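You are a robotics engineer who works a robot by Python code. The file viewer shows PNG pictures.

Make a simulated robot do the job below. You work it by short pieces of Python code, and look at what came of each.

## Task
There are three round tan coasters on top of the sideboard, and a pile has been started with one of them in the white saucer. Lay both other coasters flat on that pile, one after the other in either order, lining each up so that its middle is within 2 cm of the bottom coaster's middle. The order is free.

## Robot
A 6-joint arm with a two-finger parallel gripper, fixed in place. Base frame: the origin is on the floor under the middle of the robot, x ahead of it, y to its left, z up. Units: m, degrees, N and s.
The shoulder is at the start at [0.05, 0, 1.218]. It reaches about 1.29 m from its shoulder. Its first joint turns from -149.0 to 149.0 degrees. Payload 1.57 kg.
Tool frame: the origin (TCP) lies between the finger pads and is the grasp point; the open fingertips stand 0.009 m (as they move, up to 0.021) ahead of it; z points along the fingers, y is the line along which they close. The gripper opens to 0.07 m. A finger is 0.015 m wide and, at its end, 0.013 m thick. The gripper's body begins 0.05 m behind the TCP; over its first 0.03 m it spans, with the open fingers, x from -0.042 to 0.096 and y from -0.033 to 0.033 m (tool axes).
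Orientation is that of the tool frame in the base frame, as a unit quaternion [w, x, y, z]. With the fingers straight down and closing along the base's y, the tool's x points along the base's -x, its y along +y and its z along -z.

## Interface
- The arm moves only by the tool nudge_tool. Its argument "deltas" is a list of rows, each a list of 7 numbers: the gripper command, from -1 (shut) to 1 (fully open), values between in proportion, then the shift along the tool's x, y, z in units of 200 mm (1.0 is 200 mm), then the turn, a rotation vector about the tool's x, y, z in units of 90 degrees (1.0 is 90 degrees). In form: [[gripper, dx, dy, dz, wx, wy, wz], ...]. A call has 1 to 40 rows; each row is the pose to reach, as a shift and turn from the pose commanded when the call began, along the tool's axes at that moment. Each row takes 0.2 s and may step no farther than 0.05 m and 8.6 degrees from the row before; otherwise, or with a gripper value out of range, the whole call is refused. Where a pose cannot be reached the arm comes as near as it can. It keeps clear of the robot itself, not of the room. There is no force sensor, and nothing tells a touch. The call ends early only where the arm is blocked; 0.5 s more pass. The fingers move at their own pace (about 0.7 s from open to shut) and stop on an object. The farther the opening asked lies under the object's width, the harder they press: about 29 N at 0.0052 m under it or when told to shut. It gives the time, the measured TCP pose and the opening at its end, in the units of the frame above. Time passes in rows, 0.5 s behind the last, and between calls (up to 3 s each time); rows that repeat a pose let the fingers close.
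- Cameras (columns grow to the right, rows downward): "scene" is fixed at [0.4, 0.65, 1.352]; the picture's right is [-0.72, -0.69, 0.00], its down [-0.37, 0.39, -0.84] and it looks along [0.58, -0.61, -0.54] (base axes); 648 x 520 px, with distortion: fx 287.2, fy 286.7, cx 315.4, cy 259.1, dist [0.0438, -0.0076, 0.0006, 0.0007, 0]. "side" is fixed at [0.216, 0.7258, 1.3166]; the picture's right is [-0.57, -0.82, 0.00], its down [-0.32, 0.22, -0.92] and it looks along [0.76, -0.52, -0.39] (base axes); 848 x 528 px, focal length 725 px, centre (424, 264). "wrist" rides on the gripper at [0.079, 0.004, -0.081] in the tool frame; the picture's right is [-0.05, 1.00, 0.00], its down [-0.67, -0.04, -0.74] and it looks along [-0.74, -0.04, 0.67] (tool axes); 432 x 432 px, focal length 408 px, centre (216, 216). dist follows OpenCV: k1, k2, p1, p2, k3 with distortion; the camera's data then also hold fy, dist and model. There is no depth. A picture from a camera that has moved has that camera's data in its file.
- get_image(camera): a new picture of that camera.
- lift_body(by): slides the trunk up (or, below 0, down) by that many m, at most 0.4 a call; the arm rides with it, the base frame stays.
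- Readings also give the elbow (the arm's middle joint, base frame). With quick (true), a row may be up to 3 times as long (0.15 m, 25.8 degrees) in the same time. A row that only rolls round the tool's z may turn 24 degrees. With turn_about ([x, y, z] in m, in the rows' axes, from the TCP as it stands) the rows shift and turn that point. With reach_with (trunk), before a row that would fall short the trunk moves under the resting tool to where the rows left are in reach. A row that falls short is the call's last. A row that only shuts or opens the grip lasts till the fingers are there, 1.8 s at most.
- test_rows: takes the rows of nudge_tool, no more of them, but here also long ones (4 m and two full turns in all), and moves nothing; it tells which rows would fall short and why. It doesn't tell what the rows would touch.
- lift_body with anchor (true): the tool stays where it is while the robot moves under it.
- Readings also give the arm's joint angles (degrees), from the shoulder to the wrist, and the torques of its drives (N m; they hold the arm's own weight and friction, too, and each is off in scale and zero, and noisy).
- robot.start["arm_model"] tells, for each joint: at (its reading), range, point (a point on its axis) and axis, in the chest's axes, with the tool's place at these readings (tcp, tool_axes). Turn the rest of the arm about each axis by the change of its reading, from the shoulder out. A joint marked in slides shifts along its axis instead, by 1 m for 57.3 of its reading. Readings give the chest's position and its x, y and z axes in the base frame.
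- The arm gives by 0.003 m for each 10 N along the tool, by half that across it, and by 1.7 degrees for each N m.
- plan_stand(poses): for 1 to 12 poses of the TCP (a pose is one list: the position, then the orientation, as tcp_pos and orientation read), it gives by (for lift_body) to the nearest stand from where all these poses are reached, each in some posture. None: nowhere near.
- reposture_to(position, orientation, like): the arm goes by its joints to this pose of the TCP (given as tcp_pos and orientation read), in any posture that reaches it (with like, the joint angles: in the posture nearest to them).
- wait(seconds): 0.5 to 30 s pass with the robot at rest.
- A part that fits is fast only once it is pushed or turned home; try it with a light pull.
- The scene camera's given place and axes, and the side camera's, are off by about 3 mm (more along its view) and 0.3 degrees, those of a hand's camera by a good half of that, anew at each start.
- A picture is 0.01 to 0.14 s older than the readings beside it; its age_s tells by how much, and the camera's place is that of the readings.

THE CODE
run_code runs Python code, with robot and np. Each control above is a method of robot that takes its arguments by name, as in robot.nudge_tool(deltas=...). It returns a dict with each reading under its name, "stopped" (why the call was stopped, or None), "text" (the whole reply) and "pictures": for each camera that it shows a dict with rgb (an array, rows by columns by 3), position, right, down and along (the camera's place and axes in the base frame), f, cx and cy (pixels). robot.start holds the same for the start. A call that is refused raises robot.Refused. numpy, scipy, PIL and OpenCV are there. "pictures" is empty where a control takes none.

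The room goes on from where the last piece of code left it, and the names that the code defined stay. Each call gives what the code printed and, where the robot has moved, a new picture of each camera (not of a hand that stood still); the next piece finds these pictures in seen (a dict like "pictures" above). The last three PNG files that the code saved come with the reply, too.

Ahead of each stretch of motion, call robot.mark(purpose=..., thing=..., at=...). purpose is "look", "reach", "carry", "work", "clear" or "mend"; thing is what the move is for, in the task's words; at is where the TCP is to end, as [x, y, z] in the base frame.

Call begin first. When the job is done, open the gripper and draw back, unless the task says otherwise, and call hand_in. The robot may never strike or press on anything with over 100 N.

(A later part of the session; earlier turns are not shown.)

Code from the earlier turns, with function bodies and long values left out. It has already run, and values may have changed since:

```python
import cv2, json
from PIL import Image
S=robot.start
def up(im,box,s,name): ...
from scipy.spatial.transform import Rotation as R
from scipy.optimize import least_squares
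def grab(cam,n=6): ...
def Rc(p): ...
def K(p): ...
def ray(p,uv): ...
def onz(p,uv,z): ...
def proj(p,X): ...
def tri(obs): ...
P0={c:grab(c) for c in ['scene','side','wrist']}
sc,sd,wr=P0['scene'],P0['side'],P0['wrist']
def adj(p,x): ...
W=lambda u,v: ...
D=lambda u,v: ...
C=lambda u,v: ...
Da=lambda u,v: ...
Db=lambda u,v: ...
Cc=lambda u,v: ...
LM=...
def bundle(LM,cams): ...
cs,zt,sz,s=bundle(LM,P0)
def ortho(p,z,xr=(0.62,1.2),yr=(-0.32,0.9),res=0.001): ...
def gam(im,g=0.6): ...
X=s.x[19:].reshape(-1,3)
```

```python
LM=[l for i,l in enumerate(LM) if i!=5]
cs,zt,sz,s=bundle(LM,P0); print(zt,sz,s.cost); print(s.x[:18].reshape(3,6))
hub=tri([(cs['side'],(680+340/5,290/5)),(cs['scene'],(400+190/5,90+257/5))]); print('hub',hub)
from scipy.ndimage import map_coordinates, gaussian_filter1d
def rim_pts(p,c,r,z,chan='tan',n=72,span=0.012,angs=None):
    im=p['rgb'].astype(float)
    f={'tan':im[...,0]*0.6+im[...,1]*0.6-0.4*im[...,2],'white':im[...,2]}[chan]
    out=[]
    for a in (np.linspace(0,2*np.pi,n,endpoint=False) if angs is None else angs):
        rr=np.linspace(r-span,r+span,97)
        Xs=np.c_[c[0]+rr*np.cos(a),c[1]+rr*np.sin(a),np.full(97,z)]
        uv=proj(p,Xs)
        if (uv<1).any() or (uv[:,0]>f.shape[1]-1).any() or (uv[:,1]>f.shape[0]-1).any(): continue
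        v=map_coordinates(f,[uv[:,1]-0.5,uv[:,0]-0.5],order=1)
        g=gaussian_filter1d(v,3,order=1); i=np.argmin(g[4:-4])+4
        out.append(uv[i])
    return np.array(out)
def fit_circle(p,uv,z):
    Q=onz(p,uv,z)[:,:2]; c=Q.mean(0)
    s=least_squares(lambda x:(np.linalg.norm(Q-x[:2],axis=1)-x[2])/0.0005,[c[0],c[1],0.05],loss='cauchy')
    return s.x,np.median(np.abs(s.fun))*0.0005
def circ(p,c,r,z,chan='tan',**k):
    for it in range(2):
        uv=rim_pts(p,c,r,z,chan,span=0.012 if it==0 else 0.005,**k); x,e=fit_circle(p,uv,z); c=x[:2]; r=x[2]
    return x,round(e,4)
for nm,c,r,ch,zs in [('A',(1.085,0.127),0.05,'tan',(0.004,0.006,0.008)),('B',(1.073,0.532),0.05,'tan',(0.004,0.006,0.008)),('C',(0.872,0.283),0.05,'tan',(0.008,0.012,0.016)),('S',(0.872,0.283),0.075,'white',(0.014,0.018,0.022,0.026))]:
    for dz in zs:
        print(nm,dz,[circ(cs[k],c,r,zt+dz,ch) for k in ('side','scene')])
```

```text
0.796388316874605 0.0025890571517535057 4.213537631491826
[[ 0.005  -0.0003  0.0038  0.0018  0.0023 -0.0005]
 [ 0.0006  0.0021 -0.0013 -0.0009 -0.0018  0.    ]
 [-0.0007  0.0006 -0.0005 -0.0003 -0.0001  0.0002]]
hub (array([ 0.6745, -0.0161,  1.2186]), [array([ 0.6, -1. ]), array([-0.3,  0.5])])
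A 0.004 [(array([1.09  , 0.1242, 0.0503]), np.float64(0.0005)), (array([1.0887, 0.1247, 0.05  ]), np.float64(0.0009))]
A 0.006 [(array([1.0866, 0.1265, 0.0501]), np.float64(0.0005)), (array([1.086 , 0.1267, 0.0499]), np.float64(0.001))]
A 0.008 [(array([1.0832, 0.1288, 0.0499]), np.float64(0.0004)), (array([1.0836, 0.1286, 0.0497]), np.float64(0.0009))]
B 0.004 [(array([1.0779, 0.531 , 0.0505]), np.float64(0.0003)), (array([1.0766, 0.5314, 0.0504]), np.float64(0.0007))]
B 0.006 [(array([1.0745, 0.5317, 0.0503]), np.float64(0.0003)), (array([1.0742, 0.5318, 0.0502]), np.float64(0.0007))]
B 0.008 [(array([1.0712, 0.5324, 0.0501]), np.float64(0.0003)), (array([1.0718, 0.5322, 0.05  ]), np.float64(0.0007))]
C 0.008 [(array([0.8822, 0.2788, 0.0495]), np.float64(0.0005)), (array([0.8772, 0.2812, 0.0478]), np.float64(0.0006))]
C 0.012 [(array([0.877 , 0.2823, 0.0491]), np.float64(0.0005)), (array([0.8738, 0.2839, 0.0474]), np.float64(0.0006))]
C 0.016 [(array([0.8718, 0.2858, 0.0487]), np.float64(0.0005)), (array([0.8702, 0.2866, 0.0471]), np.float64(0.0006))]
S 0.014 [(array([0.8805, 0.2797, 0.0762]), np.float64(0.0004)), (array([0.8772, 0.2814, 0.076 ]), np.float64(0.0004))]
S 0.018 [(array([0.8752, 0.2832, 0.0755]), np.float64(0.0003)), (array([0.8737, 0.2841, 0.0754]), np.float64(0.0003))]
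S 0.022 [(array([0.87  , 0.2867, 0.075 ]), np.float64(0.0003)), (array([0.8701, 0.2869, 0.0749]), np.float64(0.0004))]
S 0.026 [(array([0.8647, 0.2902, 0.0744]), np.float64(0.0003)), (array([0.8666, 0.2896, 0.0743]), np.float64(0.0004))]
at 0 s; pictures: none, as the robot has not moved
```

```python
L=0.1861
def Rtool(psi,phi,rho):
    ps,ph=np.radians([psi,phi])
    z=np.array([np.cos(ph)*np.cos(ps),np.cos(ph)*np.sin(ps),-np.sin(ph)]); y=np.array([-np.sin(ps),np.cos(ps),0]); x=np.cross(y,z)
    return np.c_[x,y,z]@R.from_euler('z',rho,degrees=True).as_matrix()
# commanded state: wrist x,y, yaw, pitch, roll, grip ; wrist height
st=np.array([0.6728,-0.0530,0,90,0,1.0]); wz=1.2178
def pose(q,z=None):
    M=Rtool(*q[2:5]); return np.array([q[0],q[1],wz if z is None else z])+L*M[:,2],M
def rows_of(qs):
    p0,M0=pose(st); rows=[]
    for q in qs:
        p,M=pose(q)
        rows.append([float(np.clip(q[5],-1,1))]+list(M0.T@(p-p0)/0.2)+list(R.from_matrix(M0.T@M).as_rotvec()/(np.pi/2)))
    return [[float(v) for v in r] for r in rows]
def steps(qs):
    P=[pose(st)]+[pose(q) for q in qs]
    return (max(np.linalg.norm(a[0]-b[0]) for a,b in zip(P,P[1:])),max(np.degrees(R.from_matrix(a[1].T@b[1]).magnitude()) for a,b in zip(P,P[1:])))
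def ease(n):
    t=np.arange(1,n+1)/n; a=0.25
    f=lambda t: np.where(t<a,t*t/(2*a),np.where(t>1-a,(1-a)-(1-t)**2/(2*a),t-a/2))/(1-a)
    return f(t)
def line(q1,n,q0=None):
    q0=st if q0 is None else q0
    return [q0+(np.array(q1)-q0)*u for u in ease(n)]
def Rm(r):
    o=r['orientation']; return R.from_quat([o[1],o[2],o[3],o[0]]).as_matrix()
def report(r):
    p,M=pose(st)
    print('stopped',r['stopped'],'t',r['t'],'tcp',r['tcp_pos'],'err mm',np.round((np.array(r['tcp_pos'])-p)*1000,1),'rot err',np.round(np.degrees(R.from_matrix(Rm(r)@M.T).as_rotvec()),2),'w',r['gripper_width'])
    print('  joints',r['joint angles'],'torques',r['joint torques'],'chest',r['chest position'])
def go(qs):
    global st,last
    r=robot.nudge_tool(deltas=rows_of(qs)); st=np.array(qs[-1],float); last=r; report(r); return r
def lift(by):
    global wz,last
    r=robot.lift_body(by=float(by)); wz+=by; last=r; report(r); return r
def wrist_for(xy,psi,phi,reach):  # wrist xy so that the point 'reach' along the tool lies over xy
    return np.array(xy)-reach*Rtool(psi,phi,0)[:2,2]
TIP=L+0.021
A=np.array([1.086,0.127]); B=np.array([1.0745,0.532])
q1=np.r_[wrist_for(A+[0.008,0],0,65,TIP),0,65,0,-1]
qs=line(q1,13); print(steps(qs), robot.test_rows(deltas=rows_of(qs))['text'])
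robot.mark(purpose='reach',thing='right-hand coaster',at=[float(v) for v in pose(q1,0.99)[0]])
r=go(qs)
P1={c:grab(c) for c in ['scene','side','wrist']}; r1=r
up(gam(P1['wrist']['rgb']),(0,0,432,432),3,'a.png')
```

```text
(np.float64(0.04633237241041969), np.float64(2.5641025641025728)) every row is in reach
stopped None t 3.0 tcp [1.0856, 0.1277, 1.049] err mm [ 0.5  0.7 -0.1] rot err [-0.06  0.04 -0.25] w 0.0001
  joints [-7.6, 0.0, 13.9, 13.9, -3.7, -65.2, 8.7] torques [0.04, -0.09, -0.44, -0.25, -0.06, 0.65, 0.03] chest [-0.0006, 0.0008, 1.2169]
at 3 s; pictures: scene, wrist, side, a.png
```

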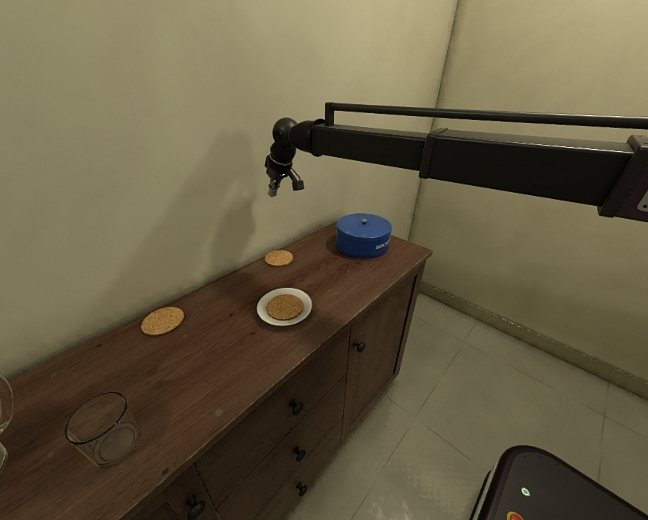

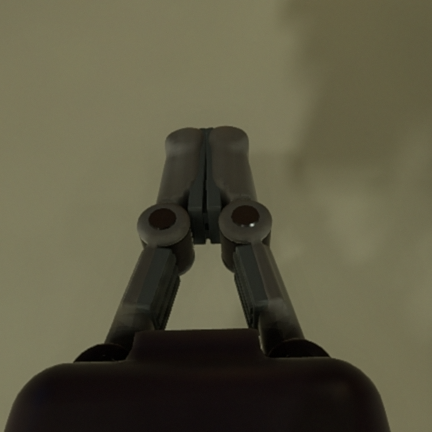

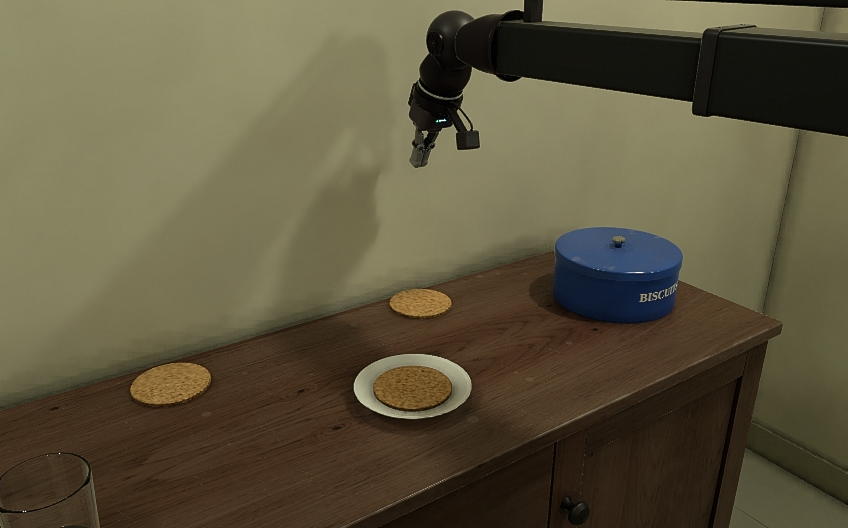

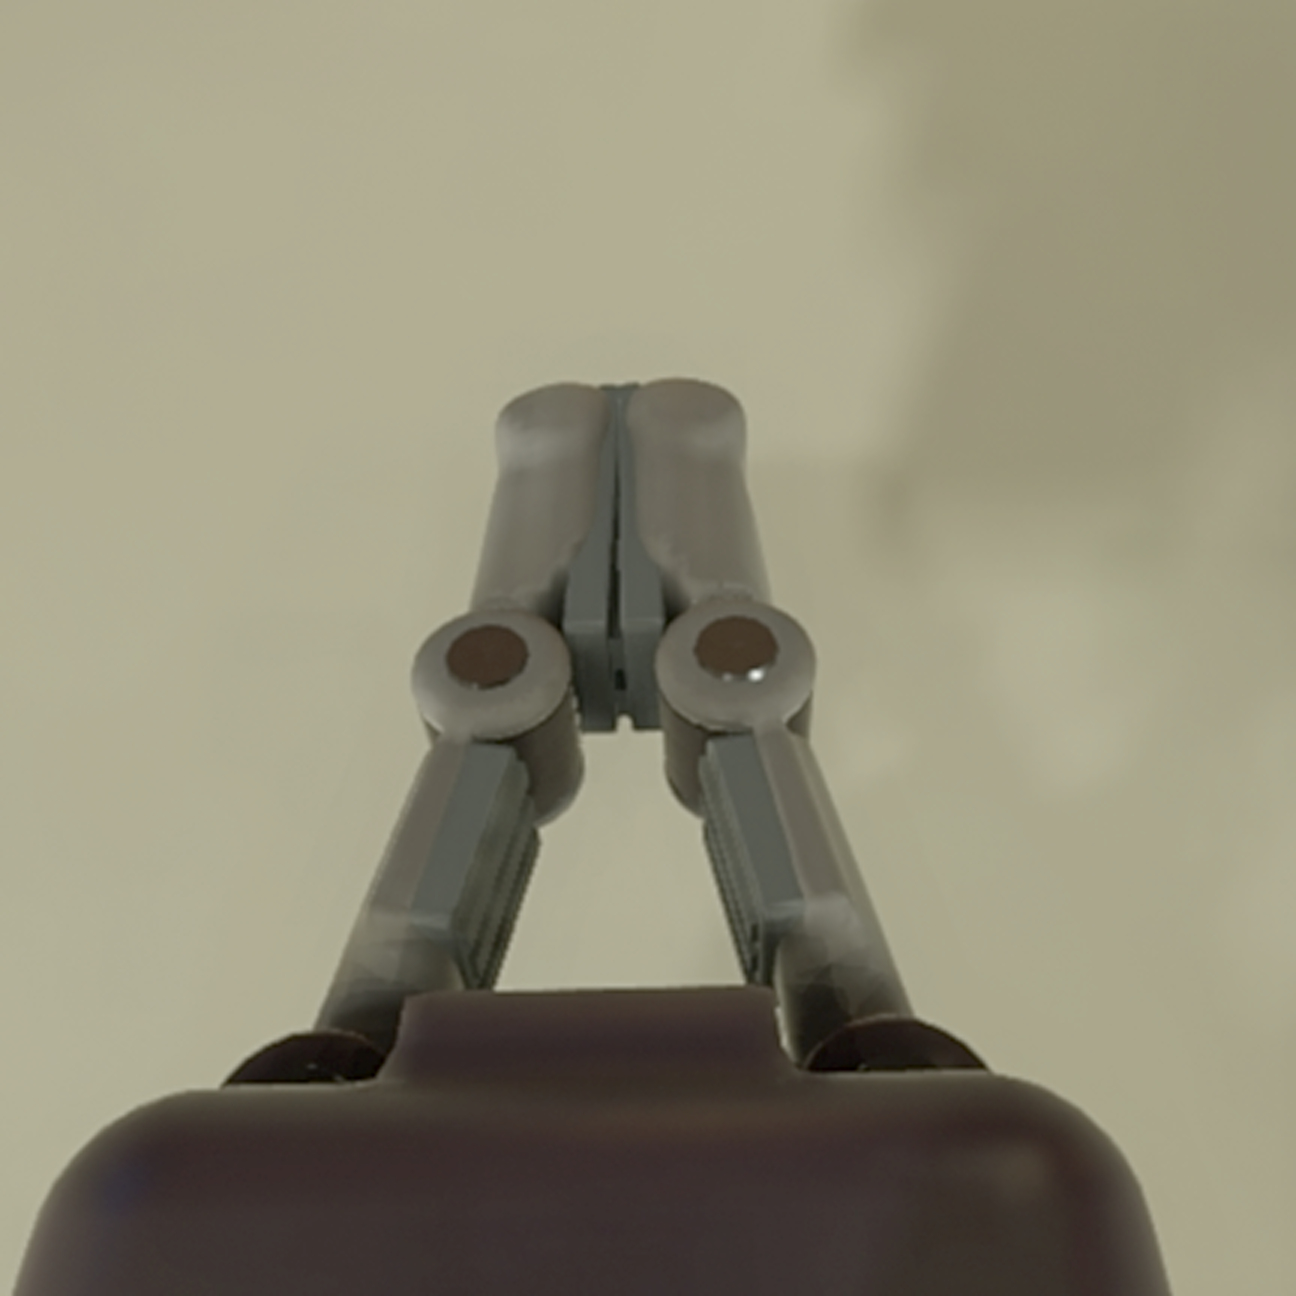

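```python
def in_tool(p,r):
    M=Rm(r); t=np.array(r['tcp_pos']); q=dict(p)
    q['position']=M.T@(np.array(p['position'])-t)
    for k in ('right','down','along'): q[k]=M.T@np.array(p[k])
    return q
wt=in_tool(P1['wrist'],r1); print(wt['position'],wt['right'],wt['down'],wt['along'])
wt0=in_tool(P0['wrist'],S); print(wt0['position'],wt0['right'],wt0['down'],wt0['along'])
def onx(p,uv,x):
    d=ray(p,uv); o=np.array(p['position']); return o+d*((x-o[0])/d[:,0])[:,None]
for x in (0.0075,0.009): print(onx(wt,[W(620,385),W(570,382),W(680,378),W(497,430),W(746,425),W(487,656),W(737,648),W(412,675),W(816,665),W(615,625)],x))
print(onx(wt,[W(1065,432),W(1005,440),W(245,472),W(190,468),W(1240,745)],0.0075))
r=lift(-0.205)
P2={c:grab(c) for c in ['scene','side','wrist']}; r2=r
up(gam(P2['wrist']['rgb']),(0,0,432,432),3,'a.png')
up(gam(P2['side']['rgb']),(360,200,500,340),8,'b.png')
```

```text
[ 0.0805  0.0035 -0.08  ] [-0.0524  0.9986  0.0002] [-0.6655 -0.0348 -0.7456] [-0.7446 -0.0392  0.6664]
[ 0.0794  0.0039 -0.0817] [-0.0523  0.9987  0.0018] [-0.6673 -0.0337 -0.744 ] [-0.7429 -0.0401  0.6682]
[[ 0.0075 -0.0031  0.0205]
 [ 0.0075 -0.0082  0.0213]
 [ 0.0075  0.0028  0.0212]
 [ 0.0075 -0.0149  0.0141]
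 [ 0.0075  0.009   0.0133]
 [ 0.0075 -0.0133 -0.015 ]
 [ 0.0075  0.0068 -0.0151]
 [ 0.0075 -0.0192 -0.0167]
 [ 0.0075  0.0128 -0.0171]
 [ 0.0075 -0.003  -0.0121]]
[[ 0.009  -0.003   0.0184]
 [ 0.009  -0.0079  0.0192]
 [ 0.009   0.0028  0.0191]
 [ 0.009  -0.0145  0.0122]
 [ 0.009   0.0089  0.0114]
 [ 0.009  -0.013  -0.0163]
 [ 0.009   0.0067 -0.0164]
 [ 0.009  -0.0187 -0.018 ]
 [ 0.009   0.0126 -0.0184]
 [ 0.009  -0.0029 -0.0135]]
[[ 0.0075  0.0383  0.0103]
 [ 0.0075  0.0326  0.0095]
 [ 0.0075 -0.0385  0.0093]
 [ 0.0075 -0.044   0.0103]
 [ 0.0075  0.0426 -0.0262]]
stopped None t 5.8 tcp [1.0857, 0.1265, 0.8438] err mm [ 0.6 -0.5 -0.3] rot err [ 0.05  0.04 -0.22] w 0.0001
  joints [-7.6, 0.0, 13.9, 13.9, -3.6, -65.3, 8.6] torques [0.54, -0.05, 0.34, 0.57, -0.04, 0.51, -0.03] chest [0.0002, 0.0, 1.0129]
at 6 s; pictures: scene, wrist, side, a.png, b.png
```

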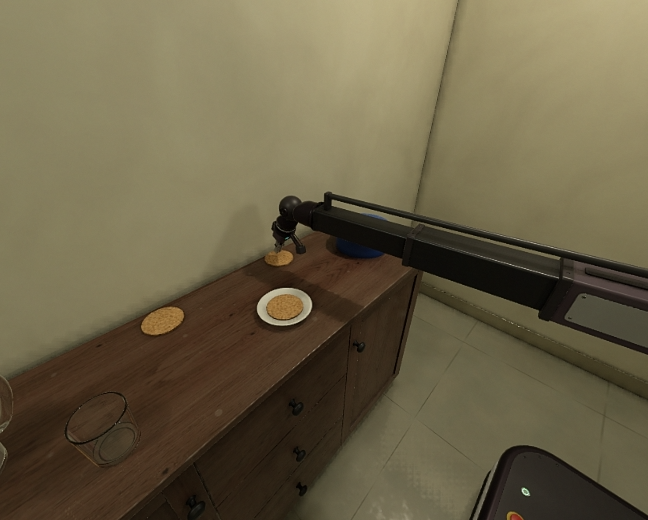

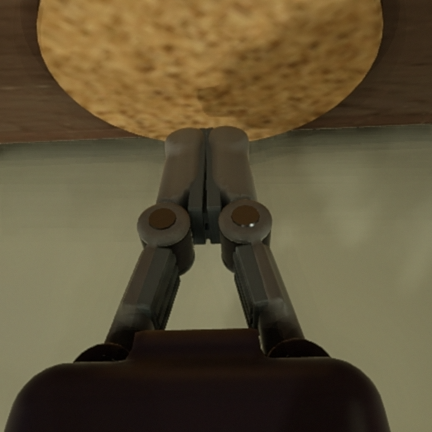

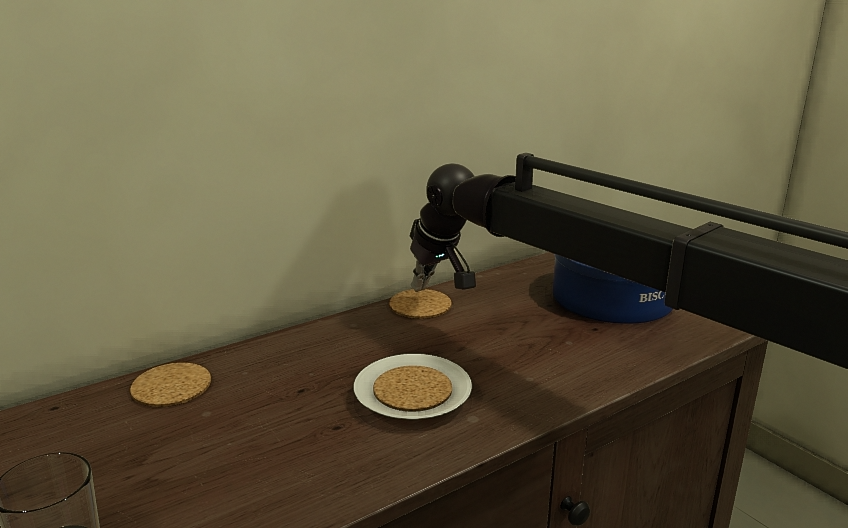

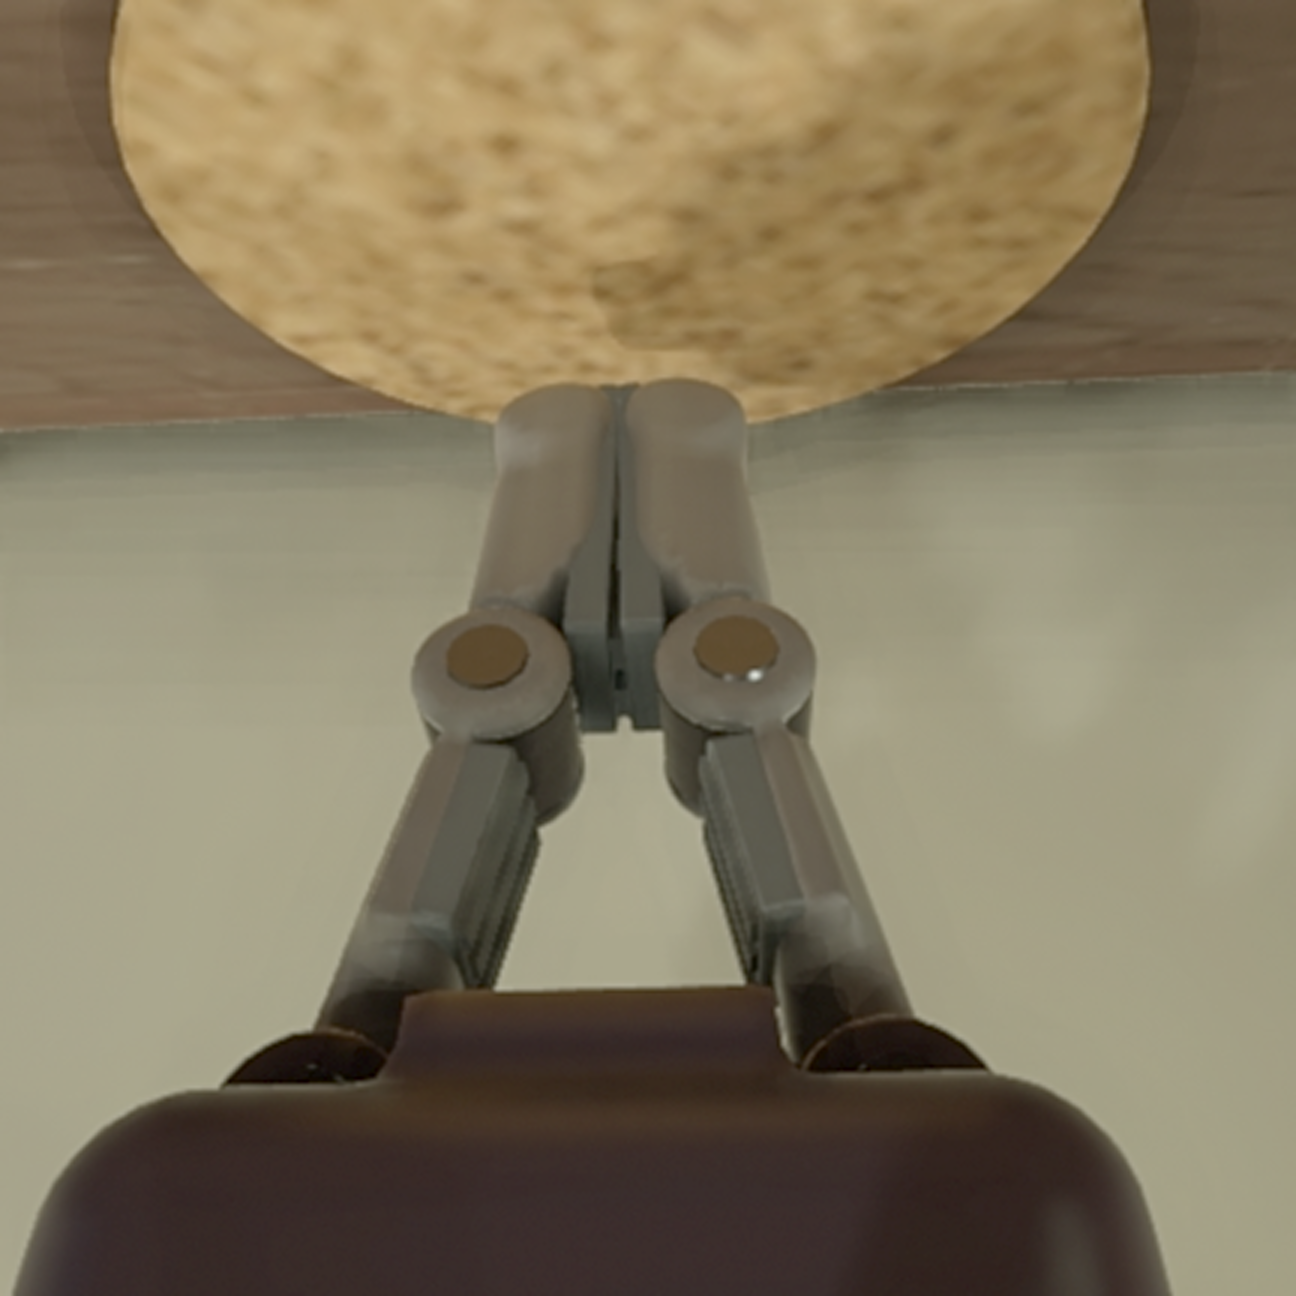

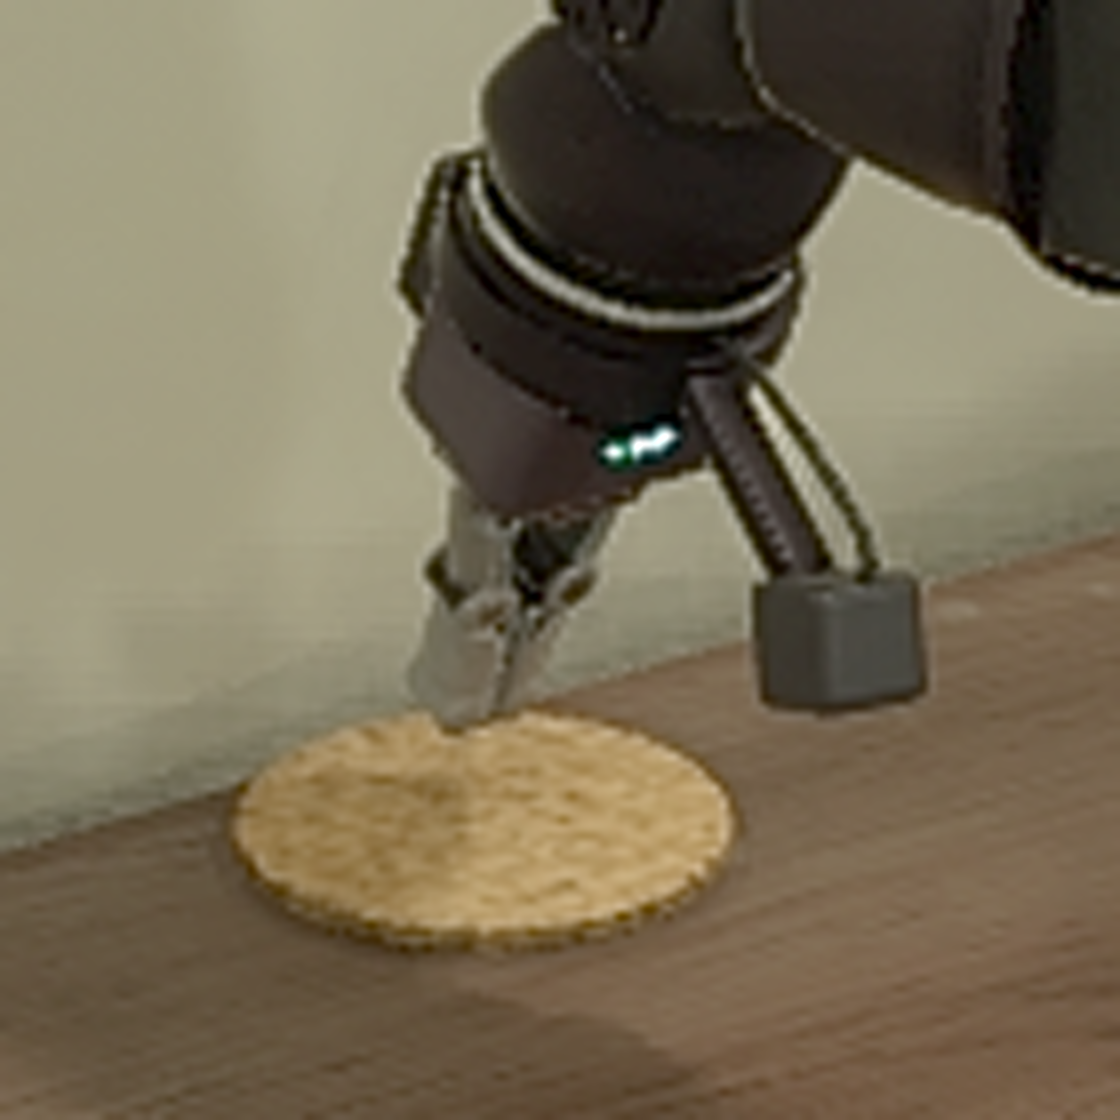

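```python
WT={'position':np.array([0.0795,0.0067,-0.0810]),'right':np.array([-0.0523,0.9986,0.001]),'down':np.array([-0.6664,-0.0343,-0.7448]),'along':np.array([-0.7438,-0.0396,0.6673])}
def wcam(p,t,M):
    q=dict(p); q['position']=t+M@WT['position']
    for k in ('right','down','along'): q[k]=M@WT[k]
    return q
w2=wcam(P2['wrist'],np.array(r2['tcp_pos']),Rm(r2)); print(w2['position'],P2['wrist']['position'])
angs=np.radians(np.r_[np.arange(25,110,3),np.arange(-110,-25,3)])
for z in (0.798,0.800,0.802,0.804,0.806):
    print(z,circ(w2,A,0.05,z,'tan',angs=angs),circ(dict(cs['side'],rgb=P0['side']['rgb']),A,0.05,z), 'back edge',onz(w2,[W(10,431),W(1290,371)],z-0.006)[:,0], onz(cs['side'],[Da(0,351),Da(1190,12)],z-0.006)[:,0])
t,M=np.array(r2['tcp_pos']),Rm(r2)
pts=np.array([t+M@np.array(v) for v in [(0.0075,0.006,0.021),(-0.0075,0.006,0.021),(0.0075,0,0.0205),(0.009,0.0098,-0.0155)]])
print(pts); print((proj(cs['side'],pts)-[360,200])*8)
```

```text
[0.9795 0.1336 0.8837] [0.9792 0.1304 0.884 ]
0.798 (array([1.0951, 0.1279, 0.0531]), np.float64(0.0001)) (array([1.094 , 0.1214, 0.0506]), np.float64(0.0005)) back edge [1.1498 1.149 ] [1.1457 1.1414]
0.8 (array([1.0925, 0.128 , 0.0519]), np.float64(0.0001)) (array([1.0906, 0.1237, 0.0503]), np.float64(0.0005)) back edge [1.1461 1.1453] [1.1422 1.1378]
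0.802 (array([1.0898, 0.1282, 0.0507]), np.float64(0.0001)) (array([1.0872, 0.1261, 0.0501]), np.float64(0.0004)) back edge [1.1423 1.1416] [1.1386 1.1343]
0.804 (array([1.0871, 0.1283, 0.0494]), np.float64(0.0001)) (array([1.0839, 0.1283, 0.0499]), np.float64(0.0004)) back edge [1.1386 1.1379] [1.1351 1.1308]
0.806 (array([1.0844, 0.1285, 0.0482]), np.float64(0.0001)) (array([1.0805, 0.1307, 0.0498]), np.float64(0.0005)) back edge [1.1349 1.1342] [1.1315 1.1272]
[[1.0878 0.1325 0.8216]
 [1.1014 0.1325 0.8279]
 [1.0876 0.1265 0.822 ]
 [1.071  0.1363 0.8541]]
[[455.358  736.3197]
 [417.6282 684.2841]
 [480.6861 727.4921]
 [486.7173 620.8354]]
at 6 s; pictures: none, as the robot has not moved
```

```python
r=lift(-0.0205)
P3={c:grab(c,3) for c in ['side','wrist']}; r3=r
up(gam(P3['wrist']['rgb']),(0,0,432,300),3,'a.png')
up(gam(P3['side']['rgb']),(360,200,500,340),8,'b.png')
w3=wcam(P3['wrist'],np.array(r3['tcp_pos']),Rm(r3))
for z in (0.802,0.804): print(z,circ(w3,A+[0.002,0],0.05,z,'tan',angs=angs))
```

```text
stopped None t 6.7 tcp [1.0843, 0.126, 0.8287] err mm [-0.8 -1.   5.1] rot err [ 0.02 -0.54 -0.11] w 0.0001
  joints [-7.6, 0.0, 13.9, 13.9, -3.7, -64.9, 8.6] torques [-0.26, -0.09, -3.65, -3.64, 0.14, -1.59, 0.01] chest [-0.0013, -0.0011, 0.9936]
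0.802 (array([1.0944, 0.1274, 0.0532]), np.float64(0.0002))
0.804 (array([1.0909, 0.1275, 0.0516]), np.float64(0.0002))
at 7 s; pictures: scene, wrist, side, a.png, b.png
```

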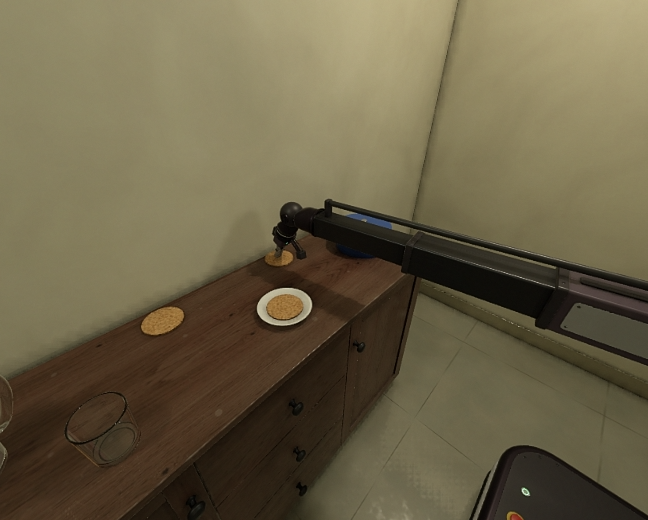

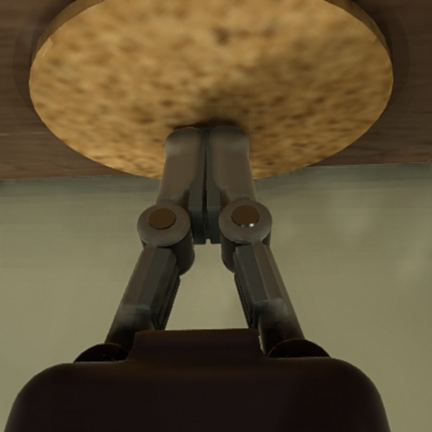

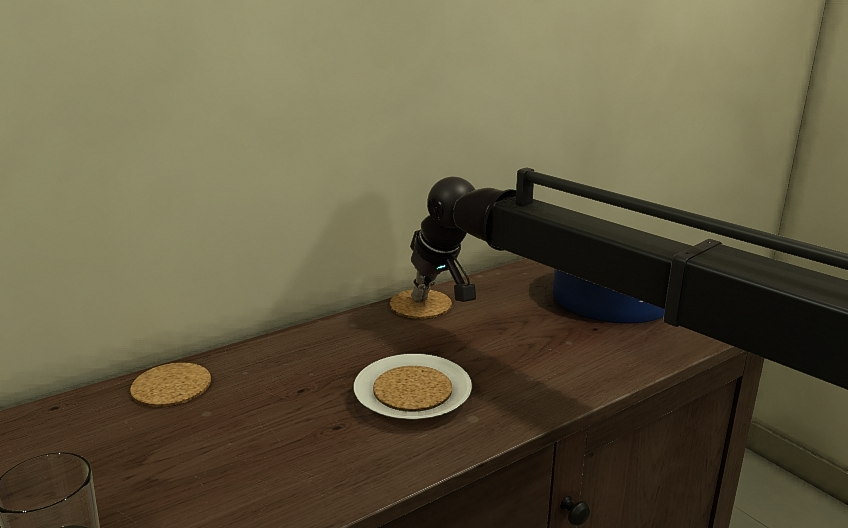

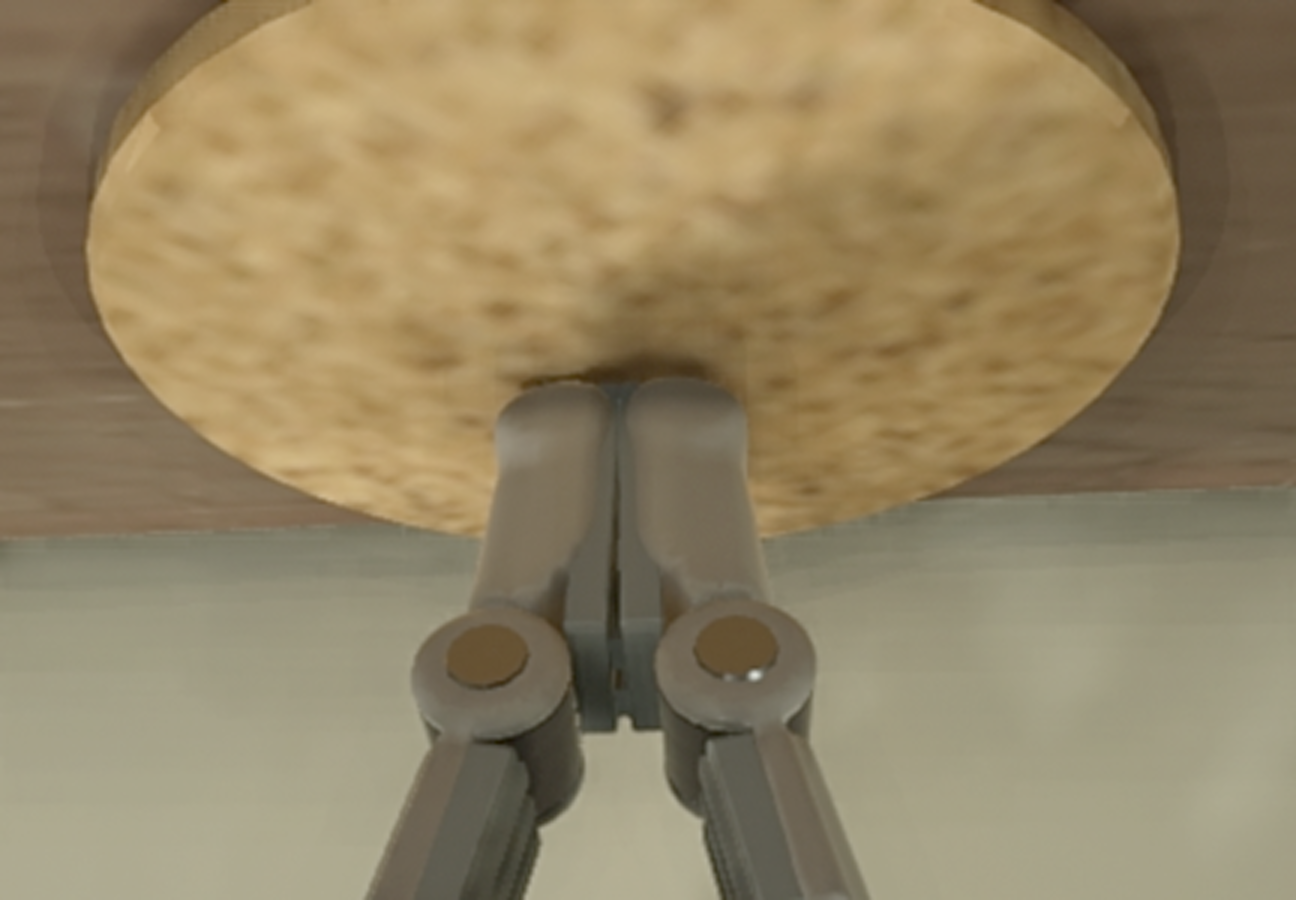

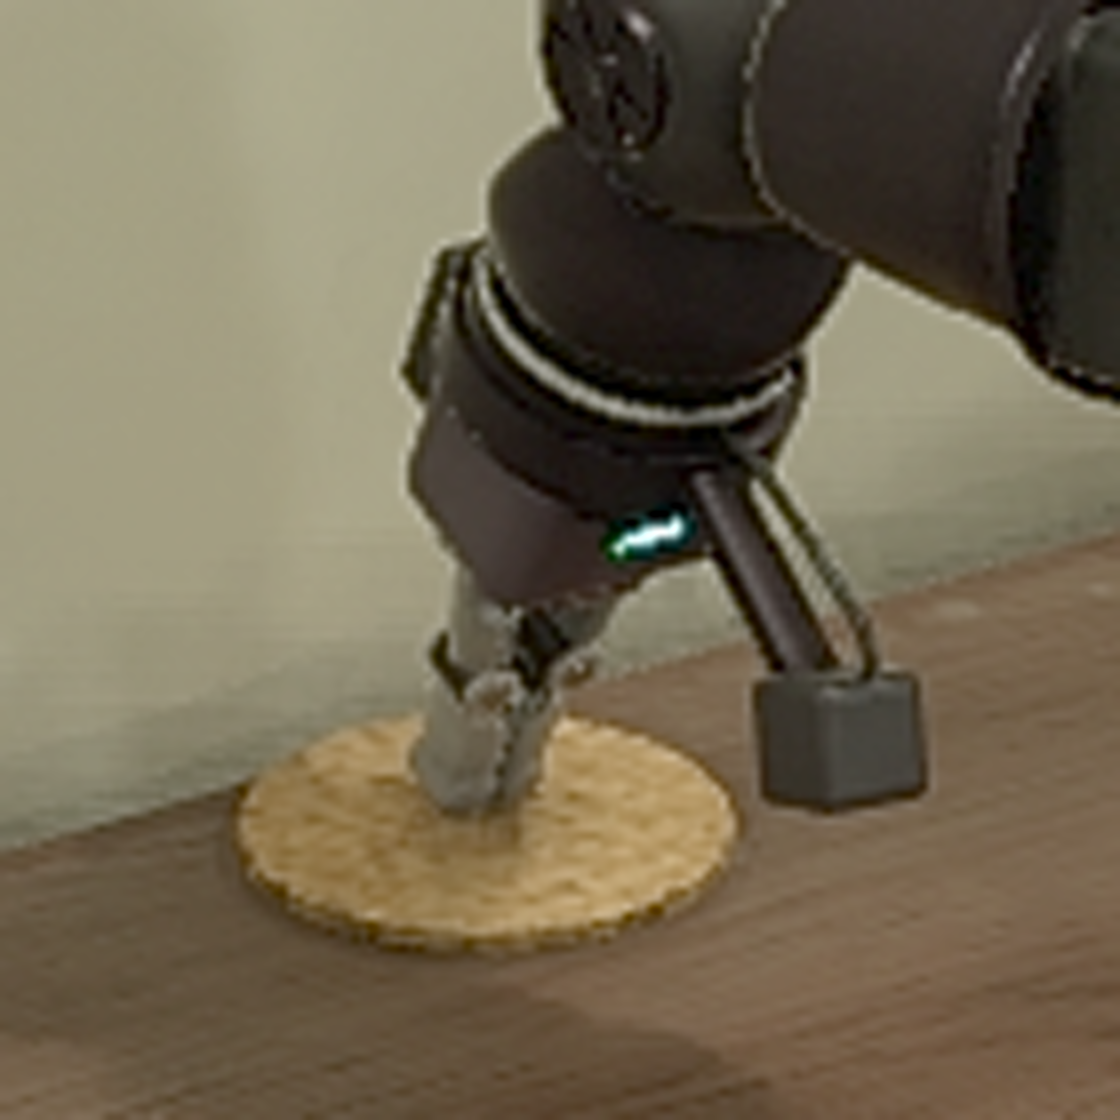

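```python
angs=np.radians(np.r_[np.arange(22,85,2),np.arange(-85,-22,2)])
for z in (0.804,0.805,0.806,0.807,0.808):
    print(z,circ(w2,A,0.049,z,'tan',angs=angs),circ(w3,A,0.049,z,'tan',angs=angs))
for z in (0.798,0.800,0.802):
    print(z,onz(w2,[W(10,431),W(1290,371)],z)[:,0],onz(w3,[W(10,538),W(1290,486)],z)[:,0])
# thickness from the visible side wall
top=onz(w3,[W(310,2),W(975,0),W(155,118),W(1130,115)],0.806); print(top)
for z in (0.802,0.801,0.800,0.799):
    print(z,np.linalg.norm(onz(w3,[W(232,0),W(1057,0),W(160,62),W(1130,68)],z)[:,:2]-[1.0865,0.1278],axis=1))
print(np.linalg.norm(top[:,:2]-[1.0865,0.1278],axis=1))
for i in range(3):
    g=robot.get_image(camera='wrist'); print({k:v for k,v in g.items() if k not in('pictures','text')})
```

```text
0.804 (array([1.0875, 0.1283, 0.0491]), np.float64(0.0001)) (array([1.0914, 0.1275, 0.0513]), np.float64(0.0001))
0.805 (array([1.0862, 0.1284, 0.0485]), np.float64(0.0001)) (array([1.0896, 0.1276, 0.0505]), np.float64(0.0001))
0.806 (array([1.0848, 0.1284, 0.0479]), np.float64(0.0001)) (array([1.0878, 0.1277, 0.0496]), np.float64(0.0001))
0.807 (array([1.0835, 0.1285, 0.0473]), np.float64(0.0001)) (array([1.086 , 0.1277, 0.0488]), np.float64(0.0001))
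0.808 (array([1.0822, 0.1286, 0.0466]), np.float64(0.0001)) (array([1.0842, 0.1278, 0.0481]), np.float64(0.0001))
0.798 [1.1386 1.1379] [1.144  1.1436]
0.8 [1.1349 1.1342] [1.1392 1.1389]
0.802 [1.1312 1.1305] [1.1344 1.1341]
[[1.0394 0.1098 0.806 ]
 [1.0423 0.1521 0.806 ]
 [1.0489 0.0956 0.806 ]
 [1.0539 0.1656 0.806 ]]
0.802 [0.0501 0.0504 0.05   0.0504]
0.801 [0.0495 0.0498 0.0495 0.05  ]
0.8 [0.0489 0.0492 0.0491 0.0497]
0.799 [0.0483 0.0487 0.0487 0.0494]
[0.0504 0.0504 0.0496 0.0499]
{'stopped': None, 'taken': ''}
{'stopped': None, 'taken': ''}
{'stopped': None, 'taken': ''}
at 7 s; pictures: none, as the robot has not moved
```

```python
def shift(im0,im1,box,search=16,s=8):
    x0,y0,x1,y1=box
    a=cv2.resize(im0[y0:y1,x0:x1],None,fx=s,fy=s,interpolation=cv2.INTER_CUBIC)
    b=cv2.resize(im1[y0-search:y1+search,x0-search:x1+search],None,fx=s,fy=s,interpolation=cv2.INTER_CUBIC)
    m=cv2.matchTemplate(b,a,cv2.TM_CCOEFF_NORMED); _,v,_,l=cv2.minMaxLoc(m); return np.array(l)/s-search,round(v,2)
for nm,box,Xp in [('led',(432,250,448,260),(1.045,0.125,0.885)),('knuckle',(416,270,428,281),(1.071,0.136,0.854)),('hub',(428,186,445,210),(1.0,0.165,1.01)),('cam',(453,270,478,290),(0.97,0.133,0.885))]:
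    d,v=shift(P2['side']['rgb'],P3['side']['rgb'],box)
    J=(proj(cs['side'],np.array(Xp)-[0,0,0.018])-proj(cs['side'],Xp))[0]/0.018
    print(nm,d,v,'descent',d[1]/J[1], 'u expected',J[0]*d[1]/J[1])
print(P3['wrist']['position'],w3['position'],P2['wrist']['position'],w2['position'])
```

```text
led [ 1.25 11.25] 0.9 descent 0.018813727248816383 u expected -0.09072123663119727
knuckle [ 0.375 10.5  ] 0.86 descent 0.018120695721458302 u expected 0.01047340875525022
hub [ 0.875 13.125] 0.87 descent 0.01917073787787406 u expected -0.07346185052169599
cam [ 0.125 12.125] 0.92 descent 0.019372171518785574 u expected -0.28252891979580785
[0.9777 0.1309 0.8648] [0.9777 0.1329 0.8675] [0.9792 0.1304 0.884 ] [0.9795 0.1336 0.8837]
at 7 s; pictures: none, as the robot has not moved
```

```python
r=robot.wait(seconds=0.5); report(r)
p=grab('wrist',1); print(p['position'])
```

```text
stopped None t 7.2 tcp [1.0843, 0.126, 0.8287] err mm [-0.8 -1.   5.1] rot err [ 0.02 -0.54 -0.11] w 0.0001
  joints [-7.6, 0.0, 13.9, 13.9, -3.7, -64.8, 8.6] torques [-0.21, -0.1, -3.84, -3.88, 0.17, -1.67, 0.0] chest [-0.0014, -0.0011, 0.9934]
[0.9776 0.1309 0.8647]
at 7 s; pictures: scene, wrist, side
```

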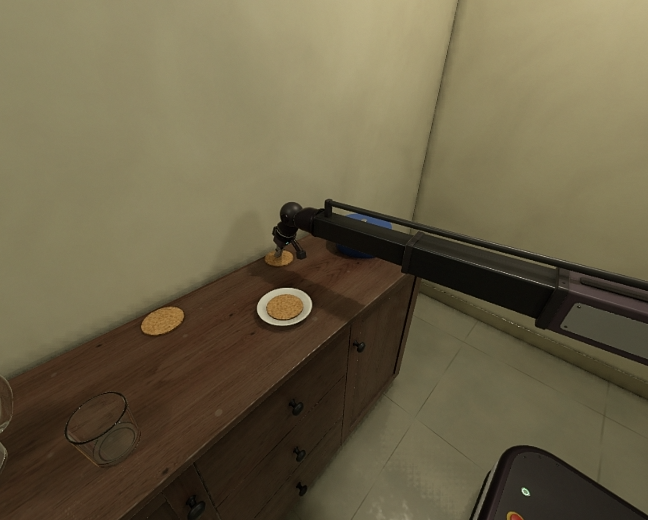

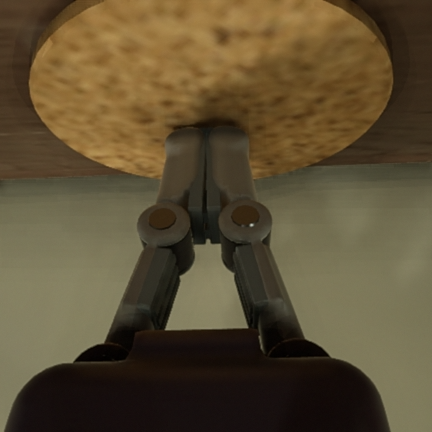

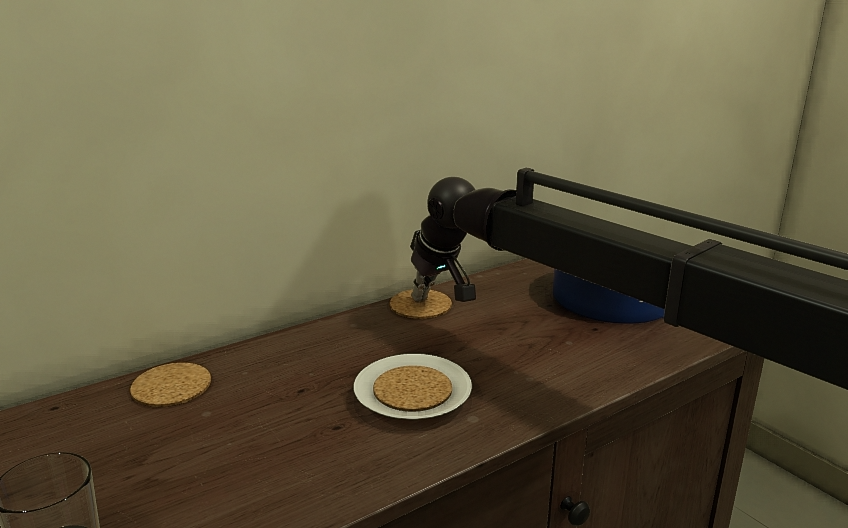

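```python
ZT=0.799
def bundle2(LM,cams,zp,zs):
    names=list(cams)
    X0=np.array([tri([(cams[c],uv) for c,uv in o.items()])[0] for o,_ in LM])
    def res(x):
        cs={c:adj(cams[c],x[6*i:6*i+6]) for i,c in enumerate(names)}
        n=6*len(names); z=x[n]; X=x[n+1:].reshape(-1,3); r=[(z-zp)/zs]
        for i,c in enumerate(names):
            k=0.6 if c.startswith('wrist') else 1
            r+=list(x[6*i:6*i+3]/np.radians(0.3*k)); r+=list(x[6*i+3:6*i+6]/(0.003*k))
        for (o,t),Xi in zip(LM,X):
            for c,uv in o.items(): r+=list((proj(cs[c],Xi)[0]-np.array(uv))/0.4)
            if t is not False and t!=0 and not isinstance(t,tuple): r.append((Xi[2]-z)/0.0002)
            if isinstance(t,tuple): r+=list((Xi-np.array(t))/0.001)
        return np.array(r)
    s=least_squares(res,np.r_[np.zeros(6*len(names)),zp,X0.ravel()],loss='soft_l1',f_scale=2)
    return {c:adj(cams[c],s.x[6*i:6*i+6]) for i,c in enumerate(names)},s
cA={k:proj(cs[k],np.r_[circ(cs[k],A,0.05,0.804)[0][:2],0.804])[0] for k in ('side','scene')}
cams=dict(P0); cams['wrist']=dict(P0['wrist'],position=P0['wrist']['position']+np.array([0,0.0028,0]))
cs,s=bundle2(LM+[(cA,(1.087,0.1283,0.804))],cams,ZT,0.0007); print(s.cost,s.x[18]); print(s.x[:18].reshape(3,6))
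print('front edge wrist',onz(cs['wrist'],[W(10,82),W(400,62),W(850,38),W(1280,14)],ZT-0.0005))
print('front edge side',onz(cs['side'],[D(60,985),D(250,900),D(520,777),D(940,578)],ZT-0.0005))
print('front edge scene',onz(cs['scene'],[Cc(990,470),Cc(930,522),Cc(570,830)],ZT-0.0005))
for nm,c,r_,ch,zs in [('B',(1.073,0.532),0.05,'tan',(0.005,)),('C',(0.872,0.283),0.05,'tan',(0.010,0.013,0.016)),('S',(0.872,0.283),0.075,'white',(0.018,0.020,0.022))]:
    for dz in zs: print(nm,dz,[circ(cs[k],c,r_,ZT+dz,ch) for k in ('side','scene')])
q=st.copy(); q[0]-=0.310
qs=line(q,14); print(steps(qs))
robot.mark(purpose='work',thing='right-hand coaster',at=[0.728,0.127,0.825])
r=go(qs)
P4={c:grab(c,3) for c in ['side','wrist','scene']}; r4=r
up(gam(P4['wrist']['rgb']),(0,0,432,300),3,'a.png')
```

```text
4.754326806347461 0.7988678877676358
[[ 0.0054 -0.0015  0.0045  0.0018  0.0026 -0.0003]
 [ 0.001   0.0012 -0.0005 -0.0002 -0.0019  0.0004]
 [-0.0005 -0.0004 -0.     -0.      0.0002  0.001 ]]
front edge wrist [[ 0.7212 -0.2172  0.7985]
 [ 0.7214 -0.1165  0.7985]
 [ 0.7214 -0.0034  0.7985]
 [ 0.7211  0.1015  0.7985]]
front edge side [[ 0.7216  0.2465  0.7985]
 [ 0.7202  0.1721  0.7985]
 [ 0.7189  0.053   0.7985]
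 [ 0.7198 -0.1748  0.7985]]
front edge scene [[0.7207 0.2718 0.7985]
 [0.72   0.3431 0.7985]
 [0.7208 0.6319 0.7985]]
B 0.005 [(array([1.0748, 0.5327, 0.0502]), np.float64(0.0003)), (array([1.074 , 0.533 , 0.0502]), np.float64(0.0008))]
C 0.01 [(array([0.8786, 0.2828, 0.0491]), np.float64(0.0005)), (array([0.8747, 0.2847, 0.0475]), np.float64(0.0006))]
C 0.013 [(array([0.8747, 0.2854, 0.0488]), np.float64(0.0005)), (array([0.872 , 0.2867, 0.0472]), np.float64(0.0006))]
C 0.016 [(array([0.8708, 0.288 , 0.0486]), np.float64(0.0004)), (array([0.8693, 0.2888, 0.0469]), np.float64(0.0005))]
S 0.018 [(array([0.8742, 0.2855, 0.0753]), np.float64(0.0003)), (array([0.8727, 0.2864, 0.0752]), np.float64(0.0004))]
S 0.02 [(array([0.8716, 0.2872, 0.075 ]), np.float64(0.0003)), (array([0.871 , 0.2877, 0.0749]), np.float64(0.0004))]
S 0.022 [(array([0.869 , 0.289 , 0.0747]), np.float64(0.0003)), (array([0.8693, 0.2891, 0.0746]), np.float64(0.0004))]
(np.float64(0.02952380952380962), np.float64(0.0))
stopped stopped in row 4: the arm was blocked; the commanded pose is now the measured one t 8.2 tcp [1.0707, 0.1269, 0.8265] err mm [295.6  -0.1   2.9] rot err [-0.14 -1.13  0.09] w 0.0001
  joints [-7.8, 0.0, 13.4, 13.4, -3.9, -64.4, 8.7] torques [-1.41, -0.09, 2.32, 2.47, 0.3, -0.19, 0.02] chest [-0.0011, -0.0011, 0.9933]
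at 8 s; pictures: scene, wrist, side, a.png
```

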